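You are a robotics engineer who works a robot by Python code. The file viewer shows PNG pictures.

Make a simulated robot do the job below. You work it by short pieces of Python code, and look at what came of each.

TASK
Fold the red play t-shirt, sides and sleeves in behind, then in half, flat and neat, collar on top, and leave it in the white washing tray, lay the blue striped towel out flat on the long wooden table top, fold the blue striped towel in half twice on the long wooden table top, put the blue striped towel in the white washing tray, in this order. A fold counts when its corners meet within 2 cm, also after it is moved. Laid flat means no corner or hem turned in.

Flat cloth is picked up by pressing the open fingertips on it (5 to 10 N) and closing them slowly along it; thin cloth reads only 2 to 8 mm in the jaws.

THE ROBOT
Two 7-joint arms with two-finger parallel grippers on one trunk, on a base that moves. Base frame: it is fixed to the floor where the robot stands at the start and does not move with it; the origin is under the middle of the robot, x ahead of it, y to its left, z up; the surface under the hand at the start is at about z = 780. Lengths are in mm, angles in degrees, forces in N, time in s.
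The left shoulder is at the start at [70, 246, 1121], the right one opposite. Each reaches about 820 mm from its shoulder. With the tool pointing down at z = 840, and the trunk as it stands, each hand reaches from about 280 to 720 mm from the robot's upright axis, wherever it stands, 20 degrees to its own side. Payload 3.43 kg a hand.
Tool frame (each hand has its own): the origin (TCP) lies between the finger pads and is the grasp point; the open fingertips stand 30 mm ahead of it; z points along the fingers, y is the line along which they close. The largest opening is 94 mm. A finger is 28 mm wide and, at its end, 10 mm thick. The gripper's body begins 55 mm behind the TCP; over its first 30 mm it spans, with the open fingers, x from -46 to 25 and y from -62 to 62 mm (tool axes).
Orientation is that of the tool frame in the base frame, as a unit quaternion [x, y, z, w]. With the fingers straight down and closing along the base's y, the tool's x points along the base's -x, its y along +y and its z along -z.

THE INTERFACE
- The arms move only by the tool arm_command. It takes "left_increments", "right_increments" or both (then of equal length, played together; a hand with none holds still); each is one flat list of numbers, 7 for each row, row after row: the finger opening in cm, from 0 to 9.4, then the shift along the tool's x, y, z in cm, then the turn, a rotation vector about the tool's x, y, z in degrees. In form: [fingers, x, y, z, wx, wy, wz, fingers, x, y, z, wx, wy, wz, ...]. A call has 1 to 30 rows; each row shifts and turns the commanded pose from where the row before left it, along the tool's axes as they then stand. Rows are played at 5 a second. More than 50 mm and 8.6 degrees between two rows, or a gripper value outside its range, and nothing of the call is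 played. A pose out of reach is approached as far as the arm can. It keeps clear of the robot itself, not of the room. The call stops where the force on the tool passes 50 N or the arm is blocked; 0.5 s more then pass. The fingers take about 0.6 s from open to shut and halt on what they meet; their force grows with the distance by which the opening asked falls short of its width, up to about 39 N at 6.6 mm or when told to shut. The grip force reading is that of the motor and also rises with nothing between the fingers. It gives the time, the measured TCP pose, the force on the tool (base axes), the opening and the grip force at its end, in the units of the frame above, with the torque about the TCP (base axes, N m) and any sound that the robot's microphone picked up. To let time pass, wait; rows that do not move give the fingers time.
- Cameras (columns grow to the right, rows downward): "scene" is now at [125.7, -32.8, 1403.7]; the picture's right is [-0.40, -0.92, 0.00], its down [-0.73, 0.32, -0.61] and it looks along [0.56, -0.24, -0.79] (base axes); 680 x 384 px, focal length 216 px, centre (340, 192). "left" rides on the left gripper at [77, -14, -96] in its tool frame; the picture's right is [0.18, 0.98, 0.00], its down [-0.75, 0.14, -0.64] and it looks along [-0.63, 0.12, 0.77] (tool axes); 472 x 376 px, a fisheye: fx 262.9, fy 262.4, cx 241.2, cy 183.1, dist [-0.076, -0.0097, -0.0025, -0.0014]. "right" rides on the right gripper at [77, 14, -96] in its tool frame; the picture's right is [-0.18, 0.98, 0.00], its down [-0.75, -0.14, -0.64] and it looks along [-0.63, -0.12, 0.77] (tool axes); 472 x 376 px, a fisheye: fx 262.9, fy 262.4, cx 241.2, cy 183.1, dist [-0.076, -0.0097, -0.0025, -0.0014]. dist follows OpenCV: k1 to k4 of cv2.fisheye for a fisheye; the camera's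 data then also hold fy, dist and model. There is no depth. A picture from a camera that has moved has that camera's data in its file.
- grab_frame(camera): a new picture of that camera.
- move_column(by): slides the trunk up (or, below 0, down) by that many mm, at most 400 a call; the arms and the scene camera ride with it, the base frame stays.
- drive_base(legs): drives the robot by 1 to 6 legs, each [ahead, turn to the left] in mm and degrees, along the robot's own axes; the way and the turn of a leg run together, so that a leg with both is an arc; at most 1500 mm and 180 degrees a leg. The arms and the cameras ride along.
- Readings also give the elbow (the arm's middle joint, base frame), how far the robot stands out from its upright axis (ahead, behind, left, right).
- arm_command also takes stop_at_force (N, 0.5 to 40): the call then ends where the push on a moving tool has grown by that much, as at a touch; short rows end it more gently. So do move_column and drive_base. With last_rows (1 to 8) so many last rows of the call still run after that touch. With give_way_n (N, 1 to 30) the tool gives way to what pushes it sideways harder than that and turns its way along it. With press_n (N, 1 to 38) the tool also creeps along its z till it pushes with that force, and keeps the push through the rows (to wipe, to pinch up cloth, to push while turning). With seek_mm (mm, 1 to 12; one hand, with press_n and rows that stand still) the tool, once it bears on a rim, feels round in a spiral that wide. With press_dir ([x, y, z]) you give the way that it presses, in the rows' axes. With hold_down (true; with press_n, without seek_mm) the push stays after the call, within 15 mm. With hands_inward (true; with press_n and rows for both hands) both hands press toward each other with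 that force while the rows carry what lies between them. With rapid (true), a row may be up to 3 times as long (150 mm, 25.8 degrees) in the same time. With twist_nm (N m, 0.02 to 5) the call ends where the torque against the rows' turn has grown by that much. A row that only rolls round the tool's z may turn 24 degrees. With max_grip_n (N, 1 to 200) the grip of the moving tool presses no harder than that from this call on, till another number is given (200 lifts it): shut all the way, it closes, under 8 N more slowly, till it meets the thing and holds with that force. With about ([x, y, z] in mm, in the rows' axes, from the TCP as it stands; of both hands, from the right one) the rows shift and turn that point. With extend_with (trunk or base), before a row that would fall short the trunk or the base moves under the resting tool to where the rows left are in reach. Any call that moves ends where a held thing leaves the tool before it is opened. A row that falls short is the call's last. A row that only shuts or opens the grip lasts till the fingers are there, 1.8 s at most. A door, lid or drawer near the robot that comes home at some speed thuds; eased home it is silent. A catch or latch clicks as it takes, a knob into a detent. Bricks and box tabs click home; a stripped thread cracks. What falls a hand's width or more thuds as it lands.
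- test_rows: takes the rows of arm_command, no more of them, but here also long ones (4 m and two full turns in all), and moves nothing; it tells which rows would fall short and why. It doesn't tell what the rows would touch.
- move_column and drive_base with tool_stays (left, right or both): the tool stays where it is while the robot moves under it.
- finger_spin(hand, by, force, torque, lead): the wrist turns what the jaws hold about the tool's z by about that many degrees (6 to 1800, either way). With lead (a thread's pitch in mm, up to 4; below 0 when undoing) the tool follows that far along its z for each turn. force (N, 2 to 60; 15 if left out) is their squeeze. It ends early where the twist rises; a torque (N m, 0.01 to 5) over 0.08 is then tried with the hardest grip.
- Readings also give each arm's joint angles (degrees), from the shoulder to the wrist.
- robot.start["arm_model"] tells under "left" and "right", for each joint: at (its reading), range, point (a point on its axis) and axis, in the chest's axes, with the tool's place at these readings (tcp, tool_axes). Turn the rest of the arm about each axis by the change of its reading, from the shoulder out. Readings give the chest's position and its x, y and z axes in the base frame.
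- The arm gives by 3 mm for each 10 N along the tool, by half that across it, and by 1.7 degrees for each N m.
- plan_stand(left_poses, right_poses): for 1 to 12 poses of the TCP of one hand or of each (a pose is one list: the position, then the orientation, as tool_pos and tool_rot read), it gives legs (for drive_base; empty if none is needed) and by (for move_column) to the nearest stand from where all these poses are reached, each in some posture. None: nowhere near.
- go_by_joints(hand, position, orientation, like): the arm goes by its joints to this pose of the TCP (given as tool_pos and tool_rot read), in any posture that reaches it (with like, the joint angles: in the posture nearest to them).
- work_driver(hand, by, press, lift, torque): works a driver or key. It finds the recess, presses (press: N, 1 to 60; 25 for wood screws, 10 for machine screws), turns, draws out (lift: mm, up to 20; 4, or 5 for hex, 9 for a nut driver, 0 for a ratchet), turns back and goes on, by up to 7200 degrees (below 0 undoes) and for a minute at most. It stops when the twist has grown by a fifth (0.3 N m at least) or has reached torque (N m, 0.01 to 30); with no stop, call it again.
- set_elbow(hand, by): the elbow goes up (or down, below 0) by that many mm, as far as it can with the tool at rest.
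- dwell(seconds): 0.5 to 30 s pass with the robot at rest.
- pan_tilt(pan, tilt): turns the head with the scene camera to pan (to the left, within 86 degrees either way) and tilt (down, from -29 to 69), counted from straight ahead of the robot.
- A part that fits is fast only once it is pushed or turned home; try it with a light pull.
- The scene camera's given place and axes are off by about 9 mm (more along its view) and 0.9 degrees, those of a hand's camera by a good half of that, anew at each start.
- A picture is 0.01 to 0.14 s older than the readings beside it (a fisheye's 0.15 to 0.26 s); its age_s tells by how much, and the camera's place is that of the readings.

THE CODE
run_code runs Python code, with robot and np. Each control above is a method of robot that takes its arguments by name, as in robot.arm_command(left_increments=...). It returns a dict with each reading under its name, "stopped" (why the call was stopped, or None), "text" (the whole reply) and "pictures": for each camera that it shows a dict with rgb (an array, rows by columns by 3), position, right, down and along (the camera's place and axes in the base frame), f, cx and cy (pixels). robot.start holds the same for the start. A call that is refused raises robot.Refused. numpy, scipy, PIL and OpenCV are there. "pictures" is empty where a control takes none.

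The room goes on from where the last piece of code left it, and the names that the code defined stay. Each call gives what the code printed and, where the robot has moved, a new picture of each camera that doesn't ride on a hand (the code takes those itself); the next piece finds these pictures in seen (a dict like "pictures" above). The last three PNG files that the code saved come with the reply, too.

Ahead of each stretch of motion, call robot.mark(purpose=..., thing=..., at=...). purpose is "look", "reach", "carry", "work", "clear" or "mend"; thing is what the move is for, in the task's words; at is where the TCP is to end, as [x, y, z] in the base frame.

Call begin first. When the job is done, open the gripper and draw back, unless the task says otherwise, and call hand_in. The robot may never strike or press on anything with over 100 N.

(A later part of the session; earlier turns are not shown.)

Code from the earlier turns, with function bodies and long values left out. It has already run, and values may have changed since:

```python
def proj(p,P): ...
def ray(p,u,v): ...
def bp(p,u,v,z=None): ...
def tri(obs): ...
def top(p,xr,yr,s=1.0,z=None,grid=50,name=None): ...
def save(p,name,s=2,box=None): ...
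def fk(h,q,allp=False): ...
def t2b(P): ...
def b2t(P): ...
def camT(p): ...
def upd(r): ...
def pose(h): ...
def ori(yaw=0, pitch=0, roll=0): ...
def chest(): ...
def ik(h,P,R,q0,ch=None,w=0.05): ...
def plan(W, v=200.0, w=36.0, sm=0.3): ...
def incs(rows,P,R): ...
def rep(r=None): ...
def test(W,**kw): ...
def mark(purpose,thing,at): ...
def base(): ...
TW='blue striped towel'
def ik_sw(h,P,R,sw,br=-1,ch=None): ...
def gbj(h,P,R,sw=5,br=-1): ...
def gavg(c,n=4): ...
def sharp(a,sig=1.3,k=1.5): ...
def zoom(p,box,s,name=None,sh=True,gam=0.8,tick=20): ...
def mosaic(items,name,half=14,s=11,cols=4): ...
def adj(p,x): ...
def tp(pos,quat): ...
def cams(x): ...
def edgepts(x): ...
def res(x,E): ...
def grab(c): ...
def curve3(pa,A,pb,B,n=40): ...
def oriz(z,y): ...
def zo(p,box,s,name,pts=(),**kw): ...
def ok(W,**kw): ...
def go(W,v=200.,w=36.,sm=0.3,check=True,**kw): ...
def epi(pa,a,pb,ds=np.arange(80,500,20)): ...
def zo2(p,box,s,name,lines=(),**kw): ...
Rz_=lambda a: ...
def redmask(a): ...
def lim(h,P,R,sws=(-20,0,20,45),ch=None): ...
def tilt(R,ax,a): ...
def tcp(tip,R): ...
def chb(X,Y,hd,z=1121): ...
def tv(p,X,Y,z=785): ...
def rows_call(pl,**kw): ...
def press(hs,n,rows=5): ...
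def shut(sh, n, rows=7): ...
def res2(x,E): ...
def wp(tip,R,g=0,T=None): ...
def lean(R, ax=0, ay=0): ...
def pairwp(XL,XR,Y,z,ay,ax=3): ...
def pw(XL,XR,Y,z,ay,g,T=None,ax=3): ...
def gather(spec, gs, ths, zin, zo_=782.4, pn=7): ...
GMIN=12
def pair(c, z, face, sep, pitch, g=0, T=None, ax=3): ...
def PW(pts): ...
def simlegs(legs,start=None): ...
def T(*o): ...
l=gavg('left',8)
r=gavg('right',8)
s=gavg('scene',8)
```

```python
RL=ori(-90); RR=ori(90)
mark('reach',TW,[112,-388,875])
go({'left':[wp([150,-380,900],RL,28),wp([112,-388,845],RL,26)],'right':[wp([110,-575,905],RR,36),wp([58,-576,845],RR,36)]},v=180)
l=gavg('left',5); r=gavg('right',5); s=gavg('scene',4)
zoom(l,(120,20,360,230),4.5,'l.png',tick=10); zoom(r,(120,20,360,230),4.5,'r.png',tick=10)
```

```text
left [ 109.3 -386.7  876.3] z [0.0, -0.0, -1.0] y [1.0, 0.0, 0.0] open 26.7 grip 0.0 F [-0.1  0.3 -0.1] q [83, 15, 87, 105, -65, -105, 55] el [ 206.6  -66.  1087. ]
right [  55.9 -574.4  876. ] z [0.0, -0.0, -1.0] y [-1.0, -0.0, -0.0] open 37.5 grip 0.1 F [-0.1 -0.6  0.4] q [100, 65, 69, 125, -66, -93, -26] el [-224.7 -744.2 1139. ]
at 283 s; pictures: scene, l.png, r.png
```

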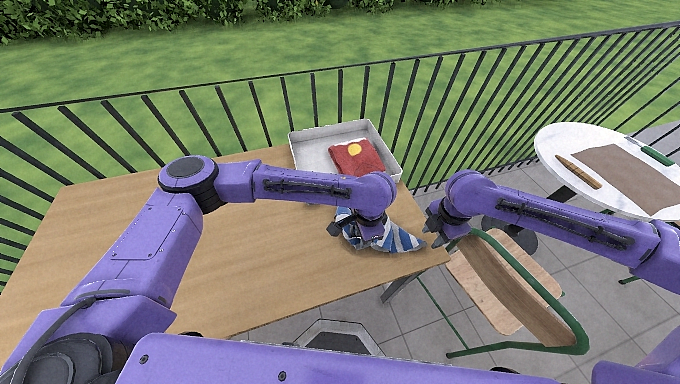

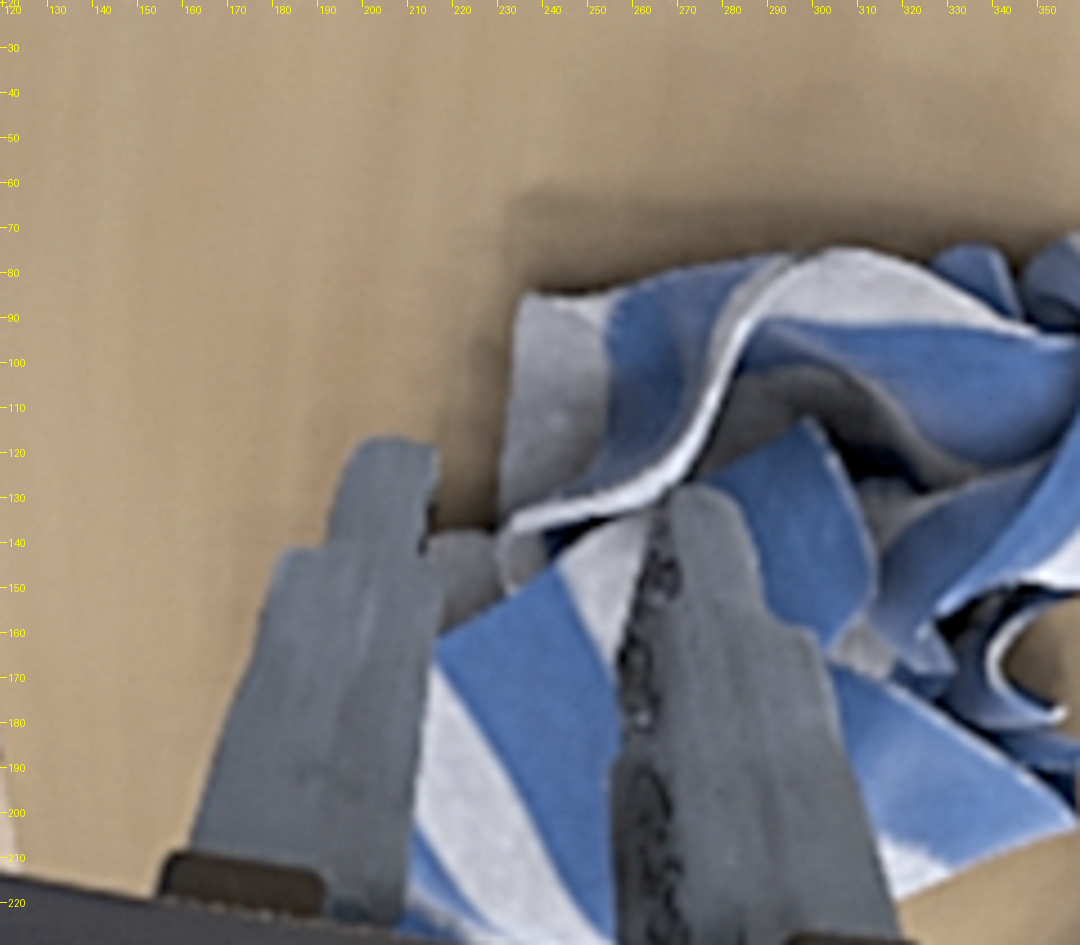

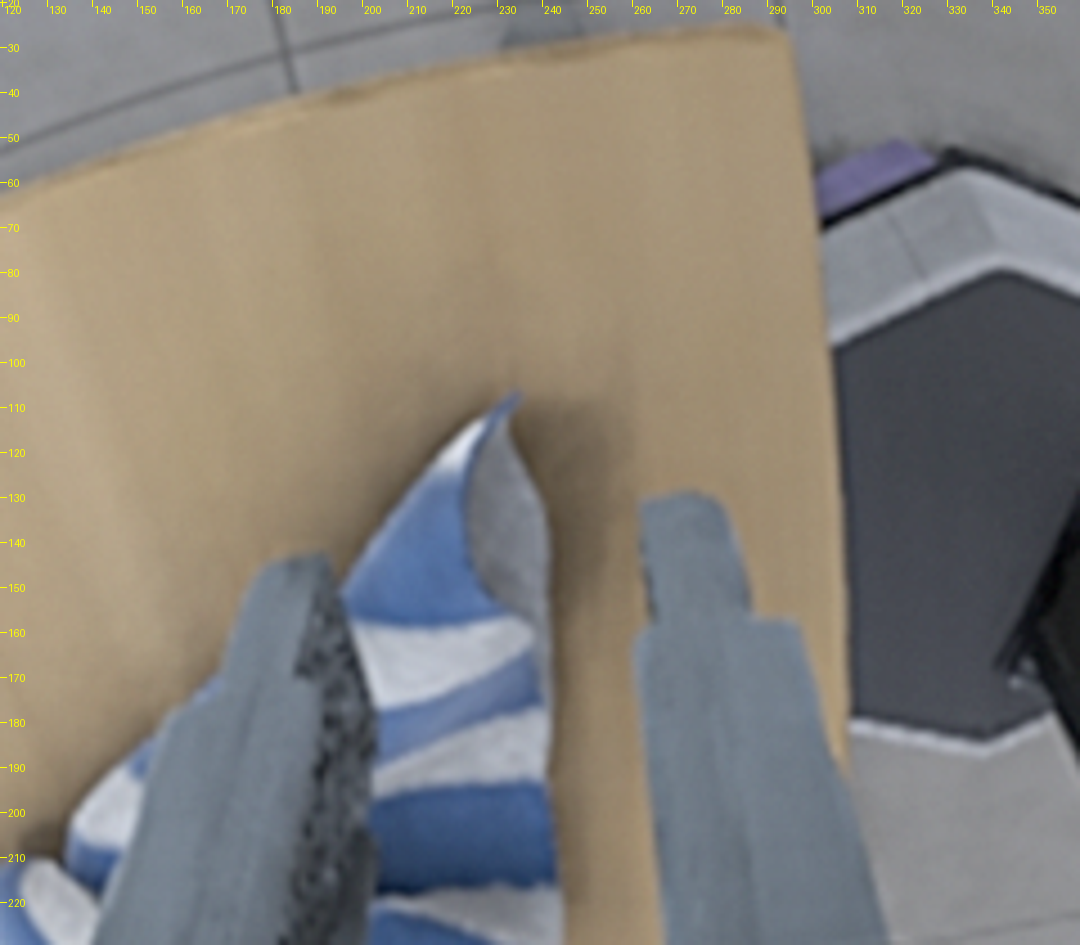

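```python
for z in (782,786,790,795): print(z,'B',bp(l,236,84.5,z).round(1),bp(l,231,125,z).round(1),bp(l,255,85,z).round(1),'| A',bp(r,234.5,107,z).round(1),bp(r,240.5,135,z).round(1),bp(r,241,160,z).round(1),bp(r,242,190,z).round(1))
for z in (800,805,810): print(z,'hem',bp(r,223,135,z).round(1),bp(r,227,152,z).round(1),bp(r,237,160,z).round(1),'| over',bp(l,280,95,z).round(1),bp(l,270,122,z).round(1),bp(l,250,132,z).round(1))
zoom(s,(395,215,445,265),18,'s.png',tick=10); zoom(r,(190,90,270,180),10,'r.png',tick=10)
```

```text
782 B [ 105.1 -374.8  782. ] [ 107.7 -410.9  782. ] [ 119.4 -372.3  782. ] | A [  53.7 -577.8  782. ] [  53.4 -552.   782. ] [  57.3 -527.2  782. ] [  62.2 -492.9  782. ]
786 B [ 104.8 -373.4  786. ] [ 107.4 -408.9  786. ] [ 118.9 -371.1  786. ] | A [  53.3 -579.4  786. ] [  53.1 -554.2  786. ] [  56.8 -529.9  786. ] [  61.7 -496.3  786. ]
790 B [ 104.6 -372.1  790. ] [ 107.1 -406.8  790. ] [ 118.4 -369.8  790. ] | A [  53.  -581.1  790. ] [  52.7 -556.4  790. ] [  56.4 -532.6  790. ] [  61.2 -499.7  790. ]
795 B [ 104.3 -370.5  795. ] [ 106.8 -404.2  795. ] [ 117.7 -368.2  795. ] | A [  52.5 -583.1  795. ] [  52.3 -559.1  795. ] [  55.9 -536.   795. ] [  60.5 -504.   795. ]
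800 hem [  64.7 -564.2  800. ] [  64.8 -548.8  800. ] [  58.5 -540.   800. ] | over [ 136.2 -370.3  800. ] [ 134.5 -393.4  800. ] [ 121.7 -404.9  800. ]
805 hem [  63.9 -566.8  805. ] [  64.  -551.9  805. ] [  57.9 -543.3  805. ] | over [ 135.  -368.6  805. ] [ 133.4 -391.   805. ] [ 120.9 -402.2  805. ]
810 hem [  63.1 -569.5  810. ] [  63.2 -555.   810. ] [  57.3 -546.7  810. ] | over [ 133.8 -366.9  810. ] [ 132.2 -388.7  810. ] [ 120.1 -399.5  810. ]
at 283 s; pictures: s.png, r.png
```

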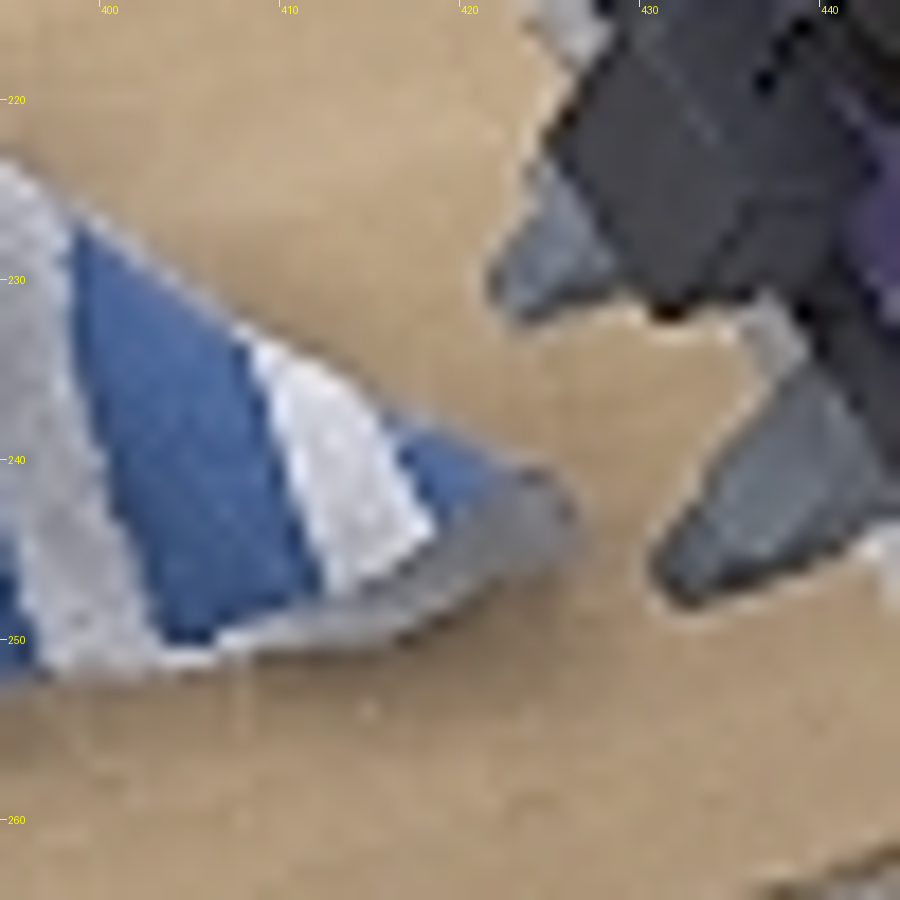

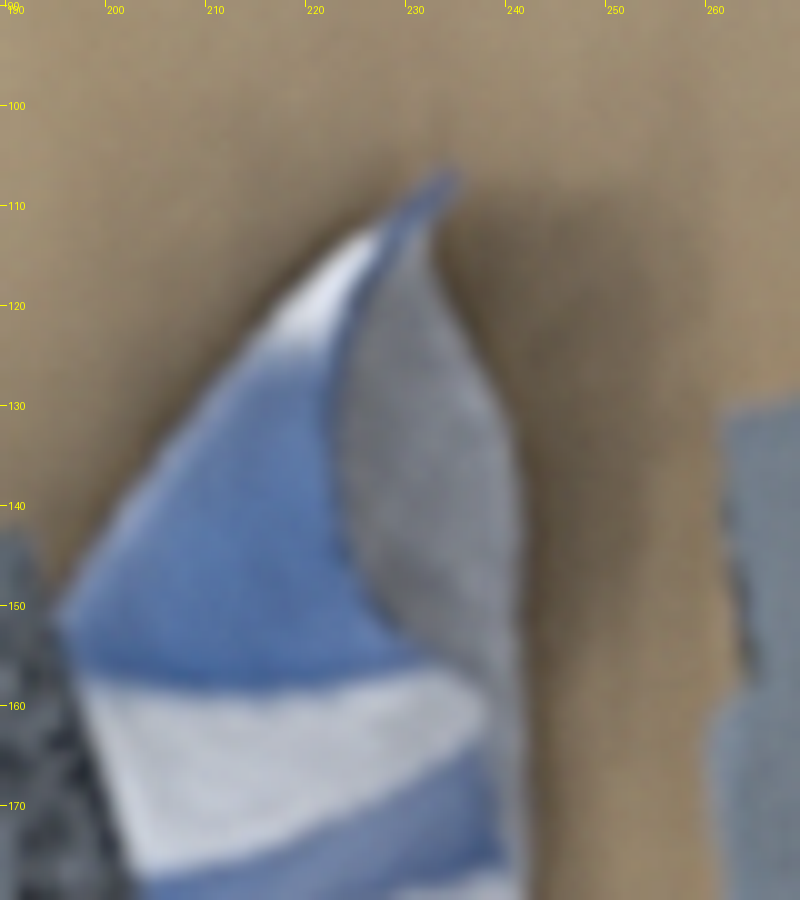

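```python
mark('reach',TW,[115.5,-385,811])
go({'left':[wp([99,-385,812],RL,26),wp([100,-385,792],RL,26,0.4),wp([115.5,-385,786],RL,26,0.6)],
    'right':[wp([65,-578,820],RR,42),wp([66,-578,798],RR,42,0.4),wp([66,-578,784],RR,42,0.6)]},v=110)
l=gavg('left',4); r=gavg('right',4)
zoom(l,(150,50,350,220),4.5,'l.png',tick=10); zoom(r,(150,50,350,220),4.5,'r.png',tick=10)
```

```text
left [ 115.7 -384.8  816.5] z [0.0, -0.0, -1.0] y [1.0, 0.0, 0.0] open 26.7 grip 0.1 F [-1.1 -0.   0.5] q [76, 16, 85, 101, -74, -101, 51] el [ 200.3  -62.8 1049. ]
right [  66.  -578.5  814.3] z [0.0, -0.0, -1.0] y [-1.0, 0.0, -0.0] open 40.5 grip 0.0 F [-0.2 -0.8  1. ] q [94, 61, 66, 119, -75, -84, -29] el [-204.7 -741.  1119. ]
at 285 s; pictures: scene, l.png, r.png
```

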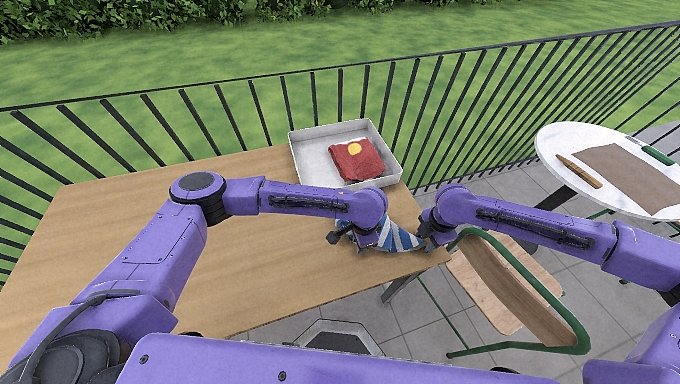

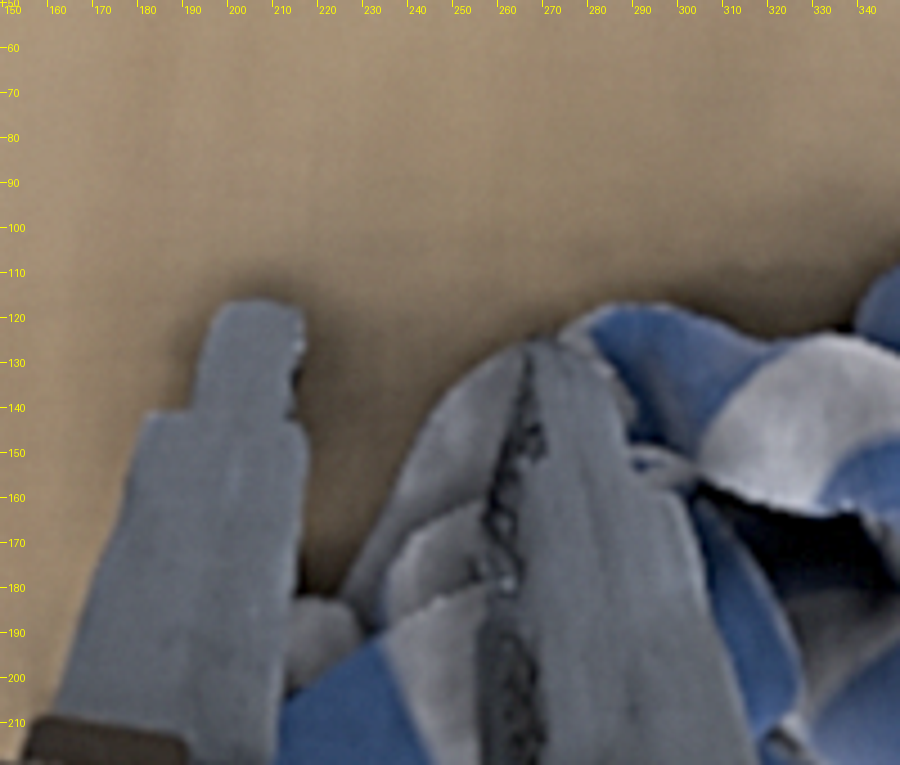

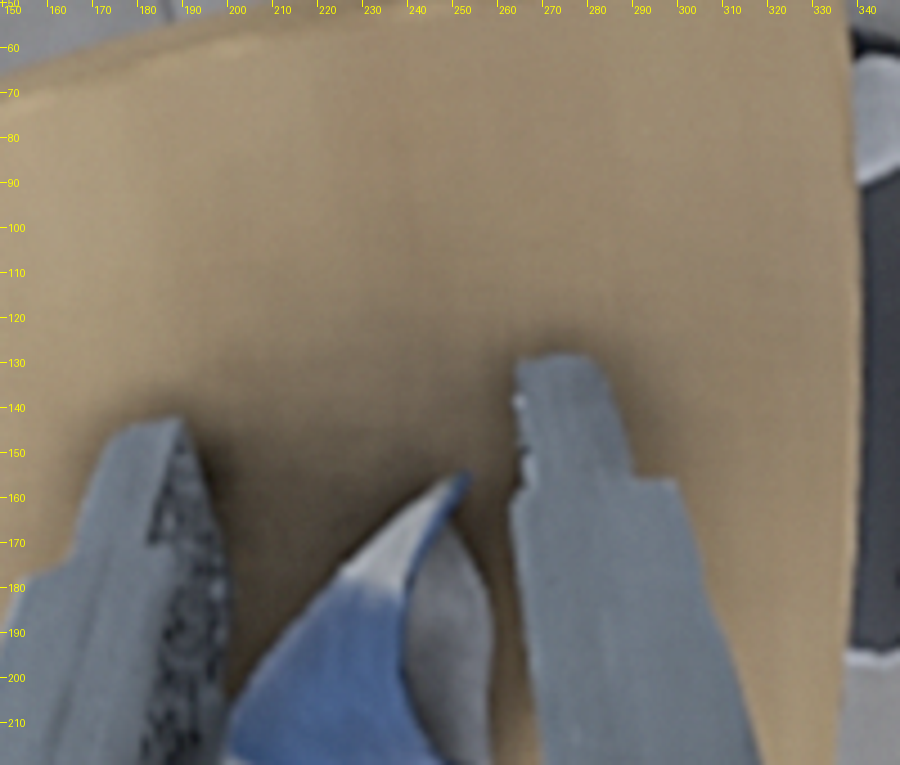

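```python
l=gavg('left',10); s=gavg('scene',8)
zoom(l,(205,100,345,215),8,'l.png',tick=10,gam=0.65); zoom(s,(325,205,395,265),14,'s.png',tick=10)
for z in (782,788,794): print(z,[bp(l,u,v,z).round(1) for u,v in [(228,178),(240,150),(252,135),(265,126),(276,120),(285,117)]])
for z in (782,788,794): print(z,[bp(r,u,v,z).round(1) for u,v in [(253,155),(258,185),(225,178)]])
```

```text
782 [array([ 114.8, -416.9,  782. ]), array([ 118.3, -394. ,  782. ]), array([ 123.1, -382.3,  782. ]), array([ 129.1, -375. ,  782. ]), array([ 134.4, -369.8,  782. ]), array([ 138.9, -366.8,  782. ])]
788 [array([ 114.2, -412. ,  788. ]), array([ 117.5, -390.2,  788. ]), array([ 122.1, -379. ,  788. ]), array([ 127.9, -372. ,  788. ]), array([ 132.9, -367.1,  788. ]), array([ 137.2, -364.2,  788. ])]
794 [array([ 113.5, -407.2,  794. ]), array([ 116.7, -386.3,  794. ]), array([ 121.1, -375.7,  794. ]), array([ 126.6, -369. ,  794. ]), array([ 131.4, -364.4,  794. ]), array([ 135.5, -361.6,  794. ])]
782 [array([  53.5, -575.3,  782. ]), array([  53.9, -552.2,  782. ]), array([  73.2, -561.6,  782. ])]
788 [array([  53.2, -579.2,  788. ]), array([  53.5, -557.2,  788. ]), array([  72. , -566.2,  788. ])]
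794 [array([  52.9, -583.2,  794. ]), array([  53.2, -562.2,  794. ]), array([  70.7, -570.8,  794. ])]
at 285 s; pictures: l.png, s.png
```

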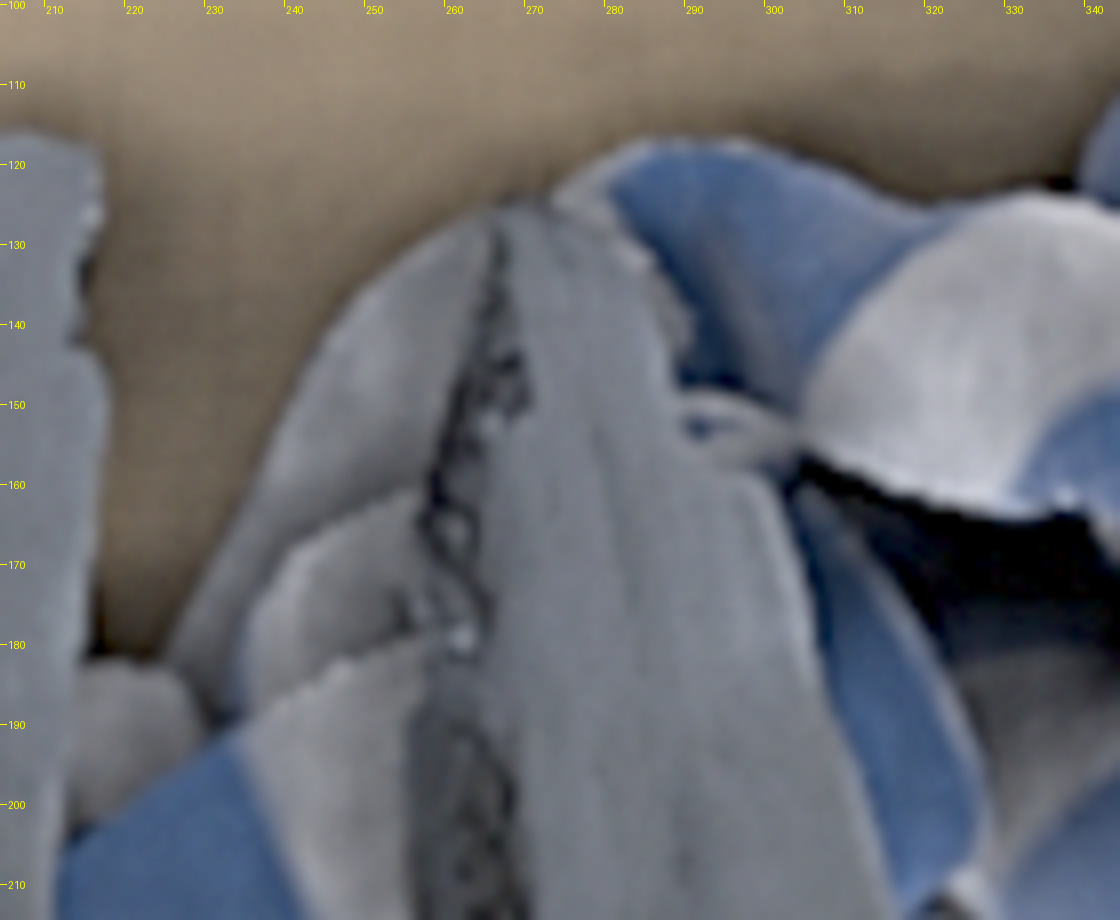

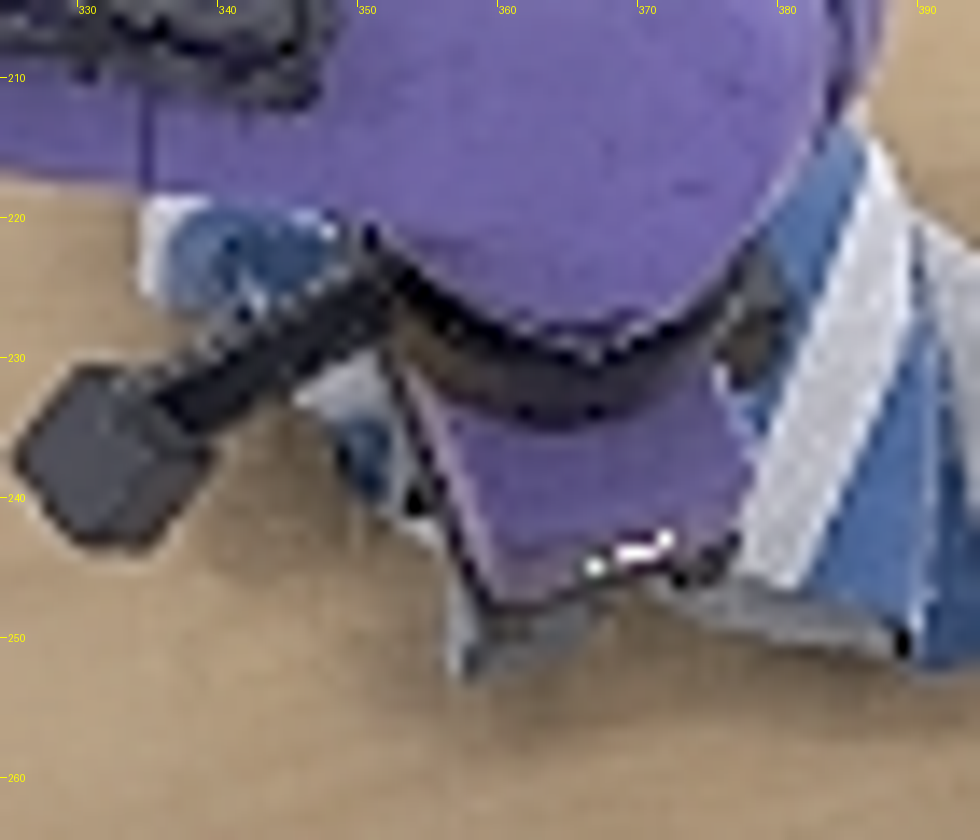

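```python
mark('mend',TW,[121,-376,827])
go({'left':[wp([115.5,-383,796],RL,28,0.4),wp([121,-376,797],RL,32,0.5)]},v=60)
l=gavg('left',8)
zoom(l,(190,80,350,215),7,'l.png',tick=10,gam=0.65)
```

```text
left [ 121.5 -376.5  826.3] z [-0.01, -0.0, -1.0] y [1.0, 0.0, -0.01] open 31.8 grip 0.1 F [-0.7 -0.4 -0.1] q [78, 18, 85, 103, -72, -101, 50] el [ 204.5  -53.  1057. ]
right [  66.2 -578.7  814.3] z [0.0, -0.0, -1.0] y [-1.0, 0.0, -0.0] open 40.5 grip 0.0 F [-0.3 -0.8  1.1] q [94, 61, 66, 119, -75, -84, -29] el [-204.7 -741.  1119. ]
at 287 s; pictures: scene, l.png
```

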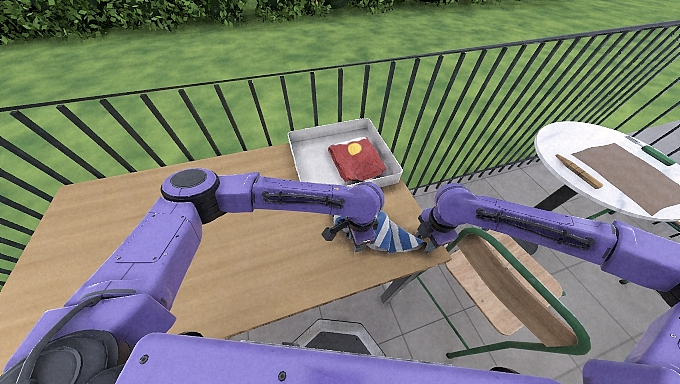

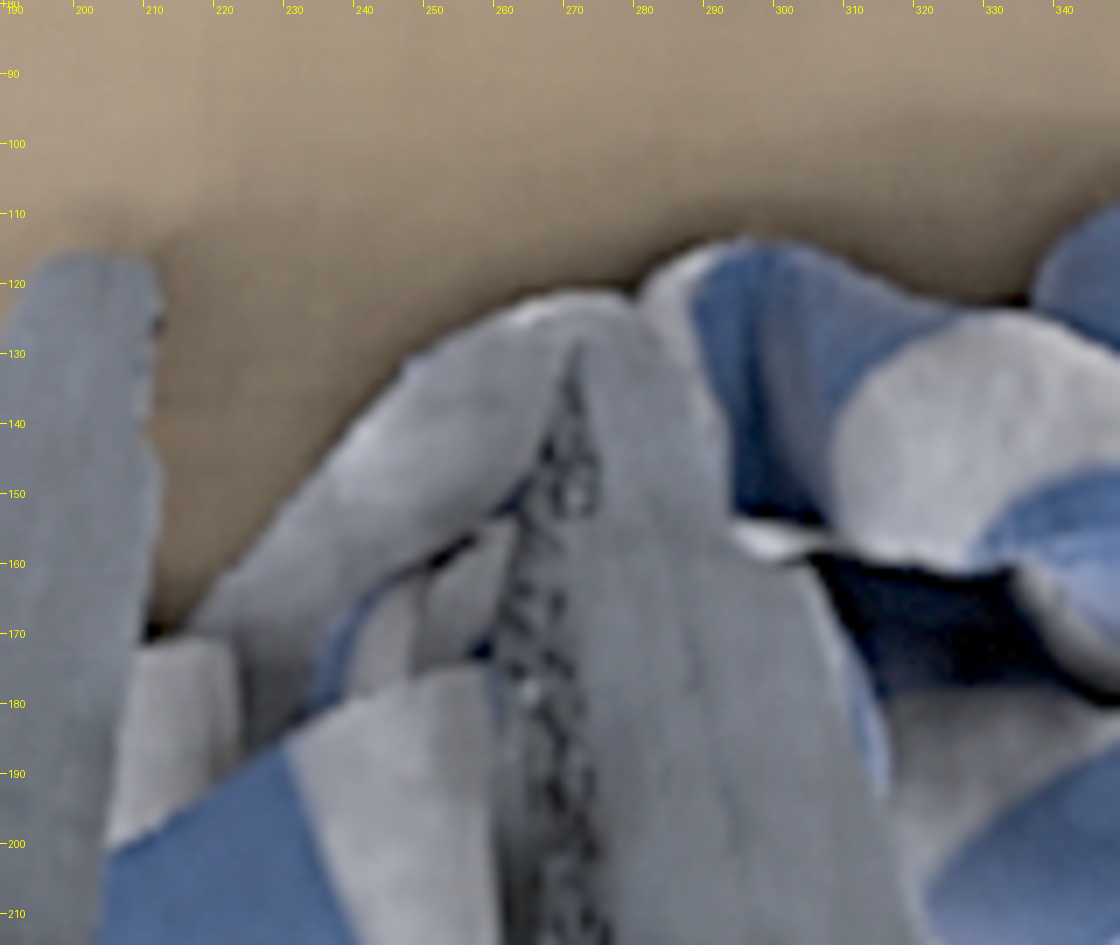

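```python
mark('reach',TW,[63,-578,812])
P,R=pose('right')
go({'left':[wp([118,-376,815],RL,32,0.4),wp([112,-374,845],RL,32,0.6),wp([112,-374,845],RL,32,0.6)],
    'right':[wp([66,-579,782],RR,34,0.4),wp([64,-579,781.5],RR,14,0.6),wp([63,-579,781.5],RR,0,0.6)]},v=100)
l=gavg('left',8); r=gavg('right',5); s=gavg('scene',5)
zoom(l,(190,50,370,200),6,'l.png',tick=10,gam=0.7); zoom(r,(170,100,320,230),6,'r.png',tick=10,gam=0.7); zoom(s,(325,205,445,265),9,'s.png',tick=10)
```

```text
left [ 111.4 -374.   875.1] z [0.01, 0.01, -1.0] y [1.0, 0.0, 0.01] open 31.8 grip 0.0 F [-0.4  0.5  0.3] q [84, 18, 87, 107, -64, -106, 56] el [ 209.2  -54.7 1087. ]
right [  62.9 -578.4  811.4] z [0.0, 0.01, -1.0] y [-1.0, -0.0, -0.0] open 6.0 grip 16.8 F [-0.4 -0.2  0.5] q [93, 62, 66, 119, -75, -83, -30] el [-207.6 -741.9 1118. ]
at 310 s; pictures: scene, l.png, r.png, s.png
```

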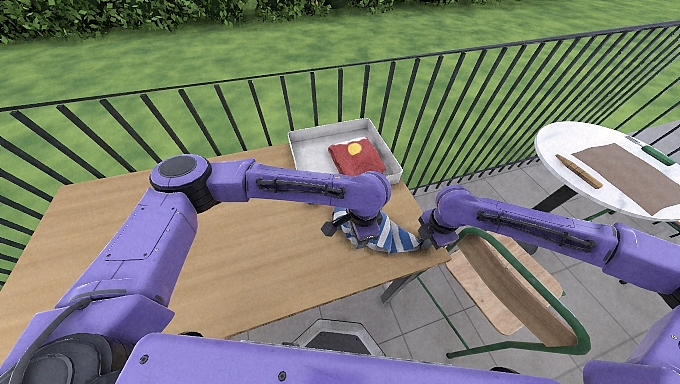

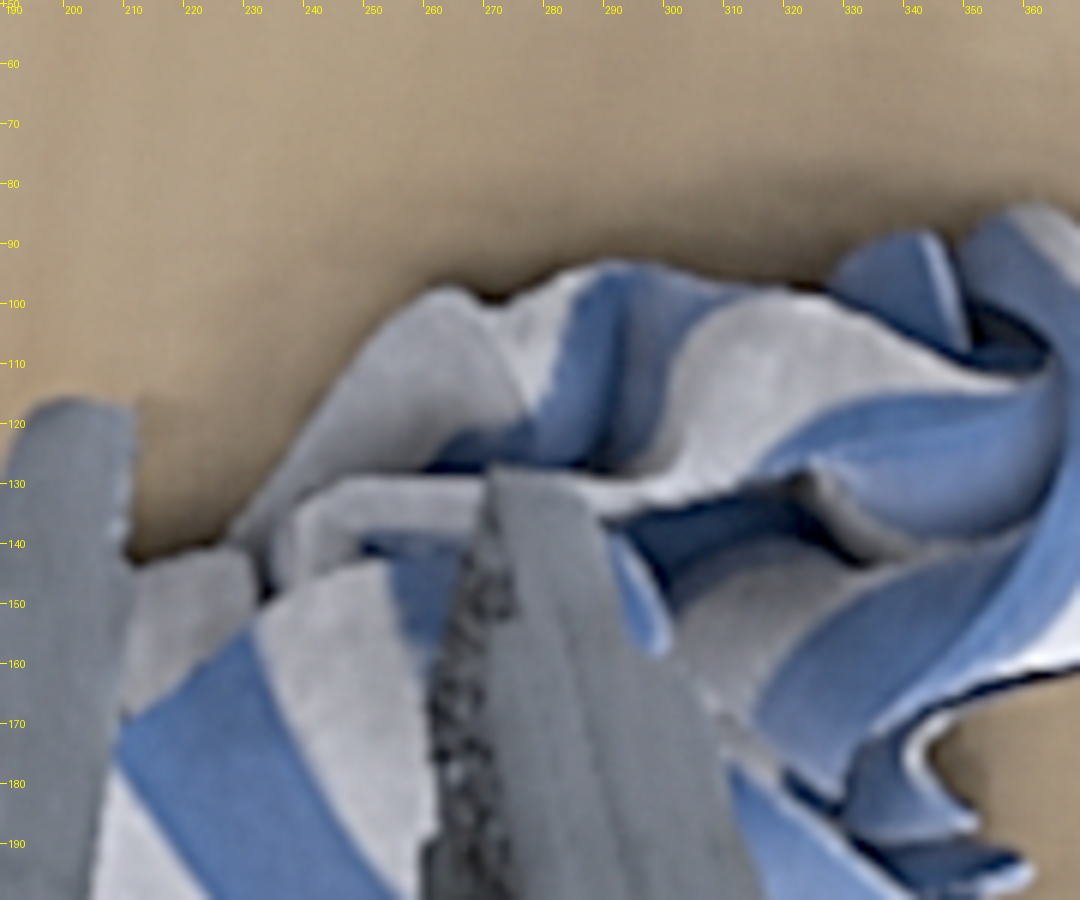

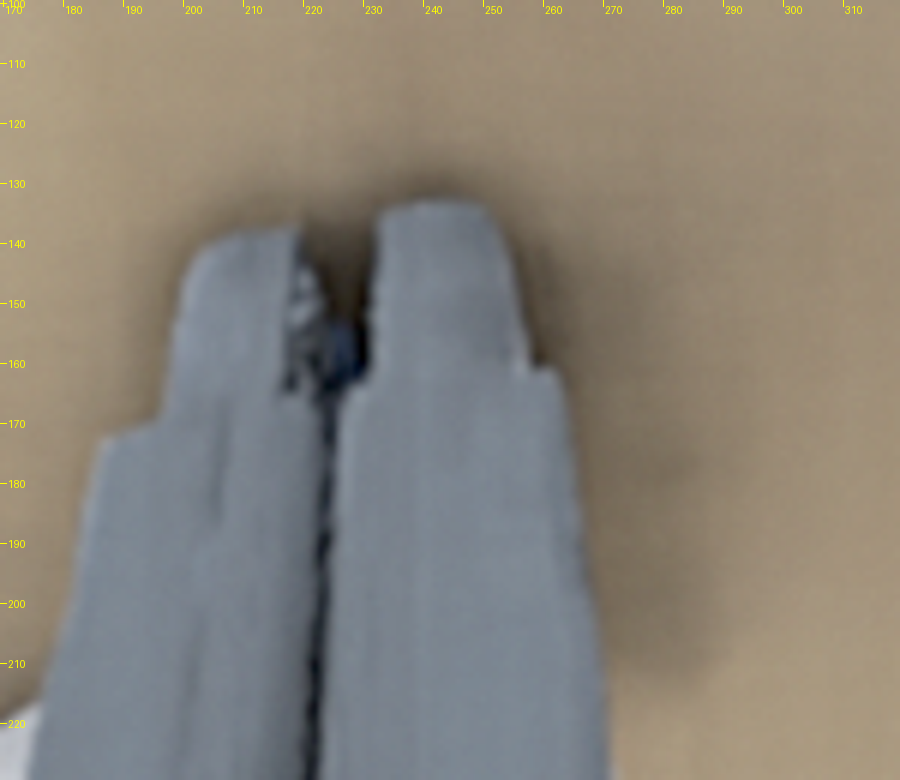

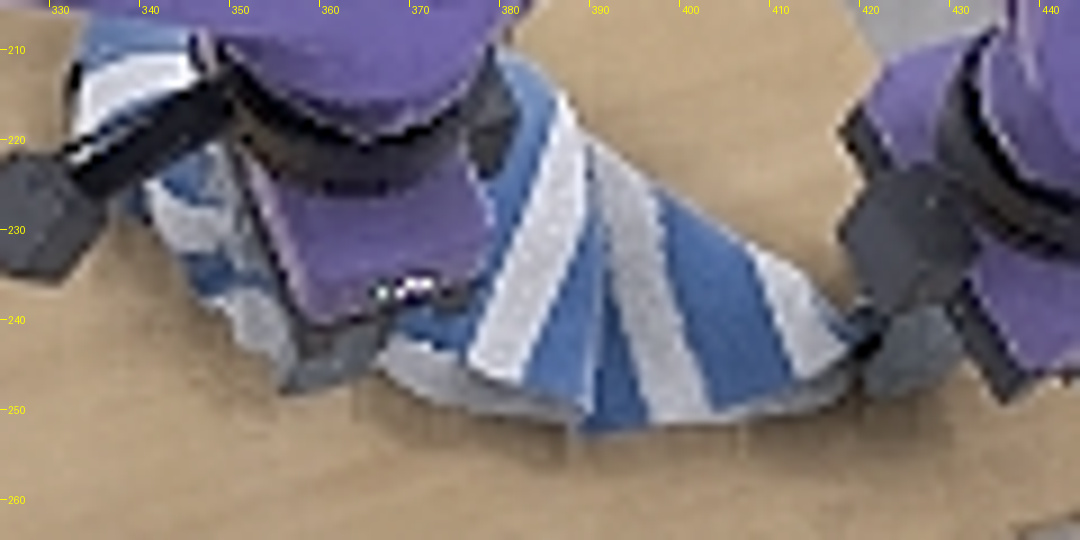

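```python
def rb(u,v,z):
    (x,y),h=base(); return np.r_[np.array([x,y])+Rz_(h)[:2,:2]@np.array([u,v]),z]
def br_(P):
    (x,y),h=base(); return np.r_[Rz_(-h)[:2,:2]@(np.array(P[:2])-np.array([x,y])),P[2]]
hd=base()[1]
Wl=[wp([125,-330,910],ori(-95,8),36),wp(rb(420,130,990),ori(-90+hd*.7,30),45),wp(rb(450,150,1040),ori(-90+hd,50),50)]
Wr=[wp([72,-570,850],ori(88),0),wp([125,-505,1050],ori(78),0),wp(rb(460,-70,1225),ori(90+hd),0)]
W={'left':Wl,'right':Wr}
print(Wr[-1][0],Wl[-1][0])
mark('carry',TW,Wr[-1][0])
go(W,v=200)
l=gavg('left',4); s=gavg('scene',4)
zoom(l,(0,0,472,376),2,'l.png'); zoom(s,(240,60,480,300),4,'s.png')
```

```text
[ 164.2 -445.5 1255. ] [ 247.9 -217.1 1059.3]
left [ 249.9 -217.3 1058.5] z [-0.3, -0.71, -0.64] y [0.92, -0.39, -0.01] open 50.7 grip 0.1 F [-0.5  0.   1.4] q [69, 69, 124, 113, -29, -85, -25] el [ 139.4  193.8 1091. ]
right [ 163.9 -444.4 1254.9] z [0.0, -0.0, -1.0] y [-0.92, 0.38, -0.01] open 6.3 grip 16.5 F [ 0.4 -0.6 -0.7] q [142, 19, 72, 74, 5, -132, 11] el [-121.5 -587.4 1339. ]
at 320 s; pictures: scene, l.png, s.png
```

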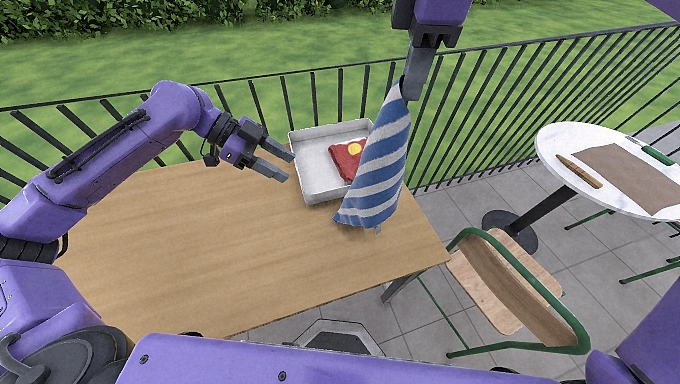

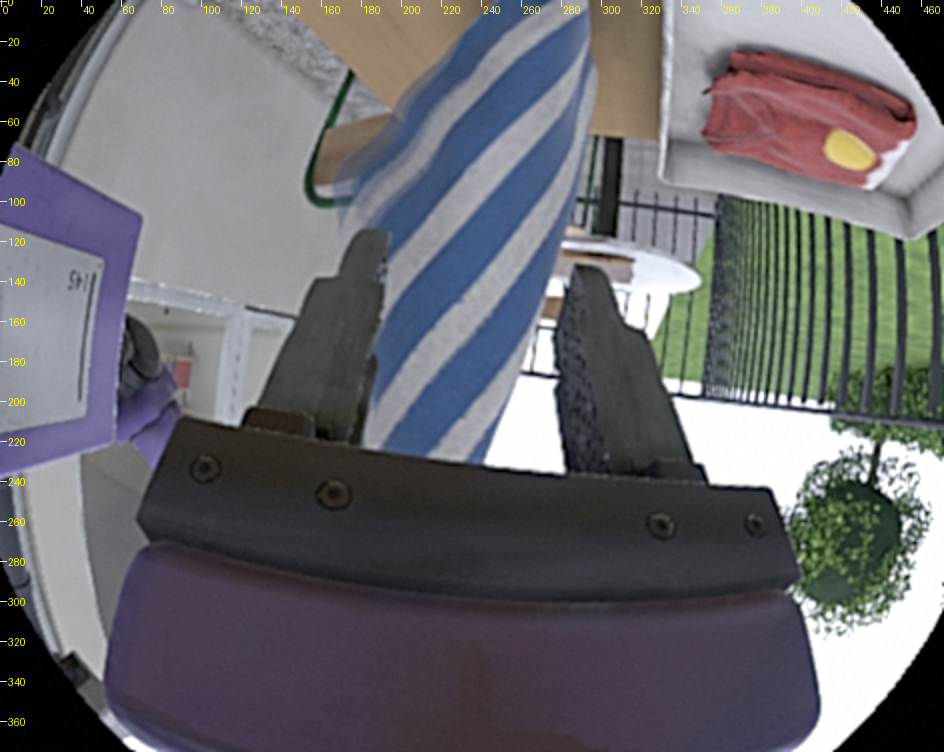

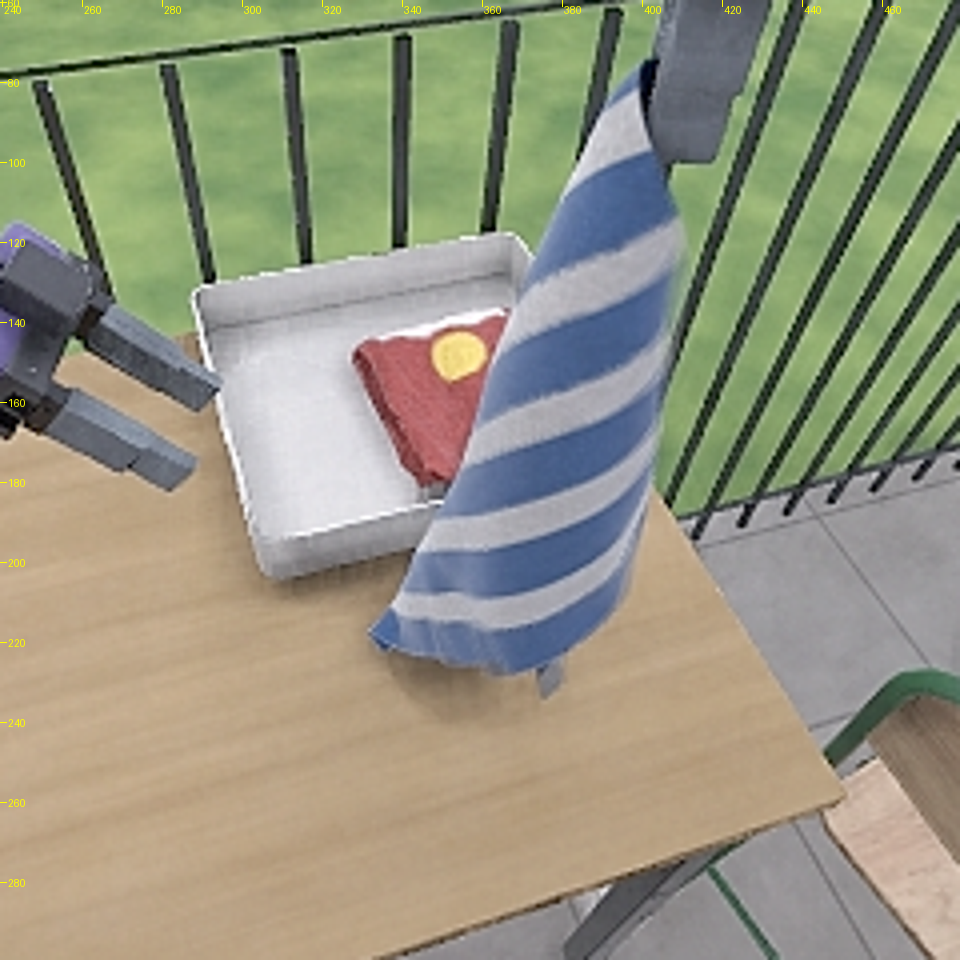

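```python
l=gavg('left',3); s=gavg('scene',3); r=gavg('right',3)
zoom(l,(60,0,400,240),3,'l.png'); zoom(s,(300,60,440,260),5,'s.png',tick=10); zoom(r,(0,0,472,376),2,'r.png')
```

```text
at 328 s; pictures: l.png, s.png, r.png
```

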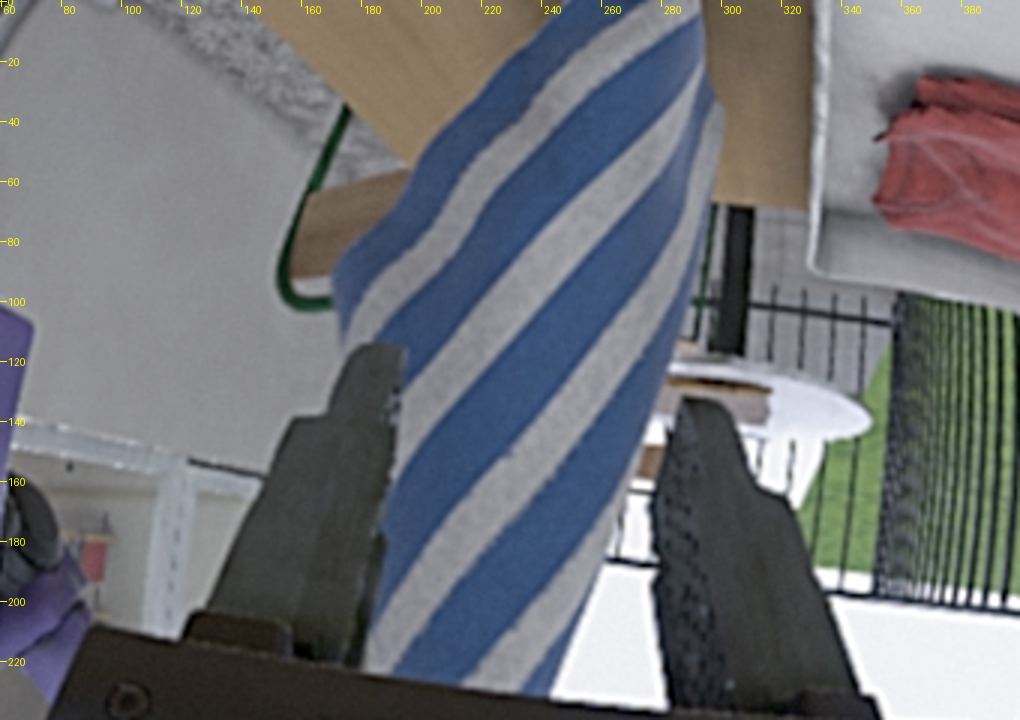

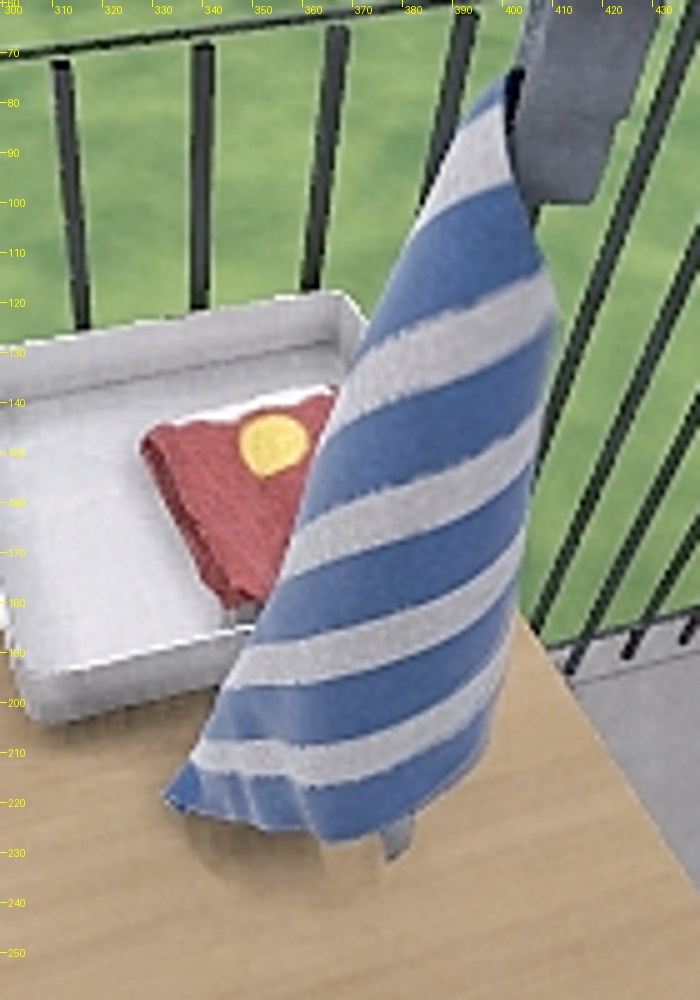

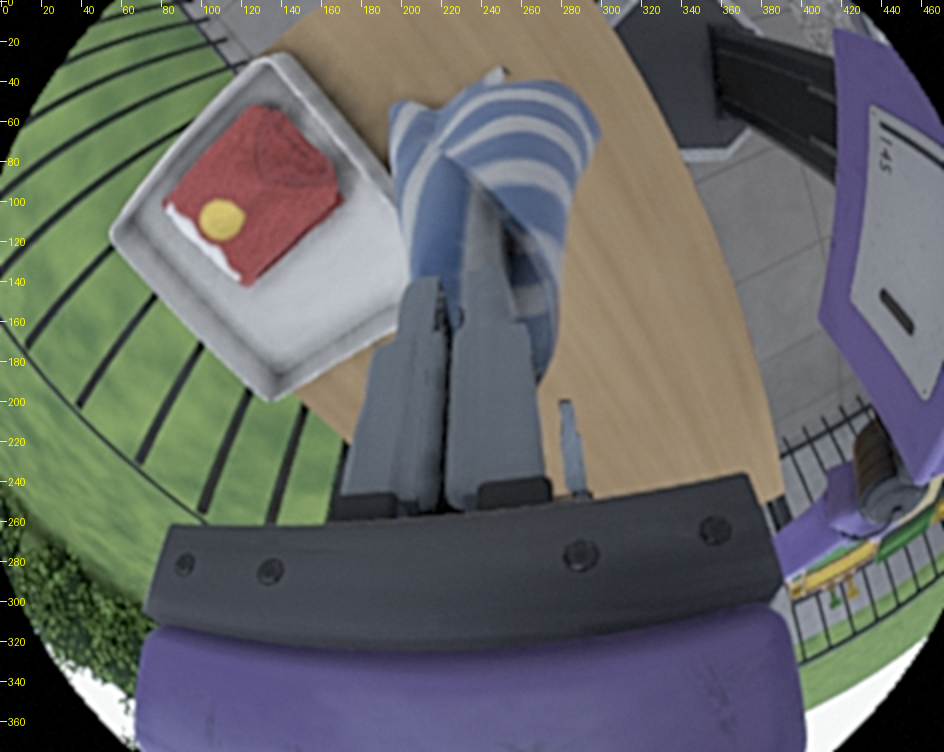

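```python
l=gavg('left',5); s=gavg('scene',6); r=gavg('right',6)
zoom(r,(180,20,320,200),6,'r.png',tick=10); zoom(s,(325,170,415,245),12,'s.png',tick=10)
T((s,377.5,232),(r,250,32.5))
T((s,332.5,219),(r,196,50))
print(bp(s,332.5,219).round(),bp(s,377.5,232).round(), s['position'], r['position'], l['position'])
```

```text
[ 128.4 -452.6  807.1] [3.4 3.4]
[ 336.9 -419.4  517.1] [57.6 57.6]
[ 229. -336.  780.] [ 142. -460.  780.] [-111.4 -248.6 1406. ] [ 115.1 -512.  1350.1] [ 284.9  -98.3 1064. ]
at 340 s; pictures: r.png, s.png
```

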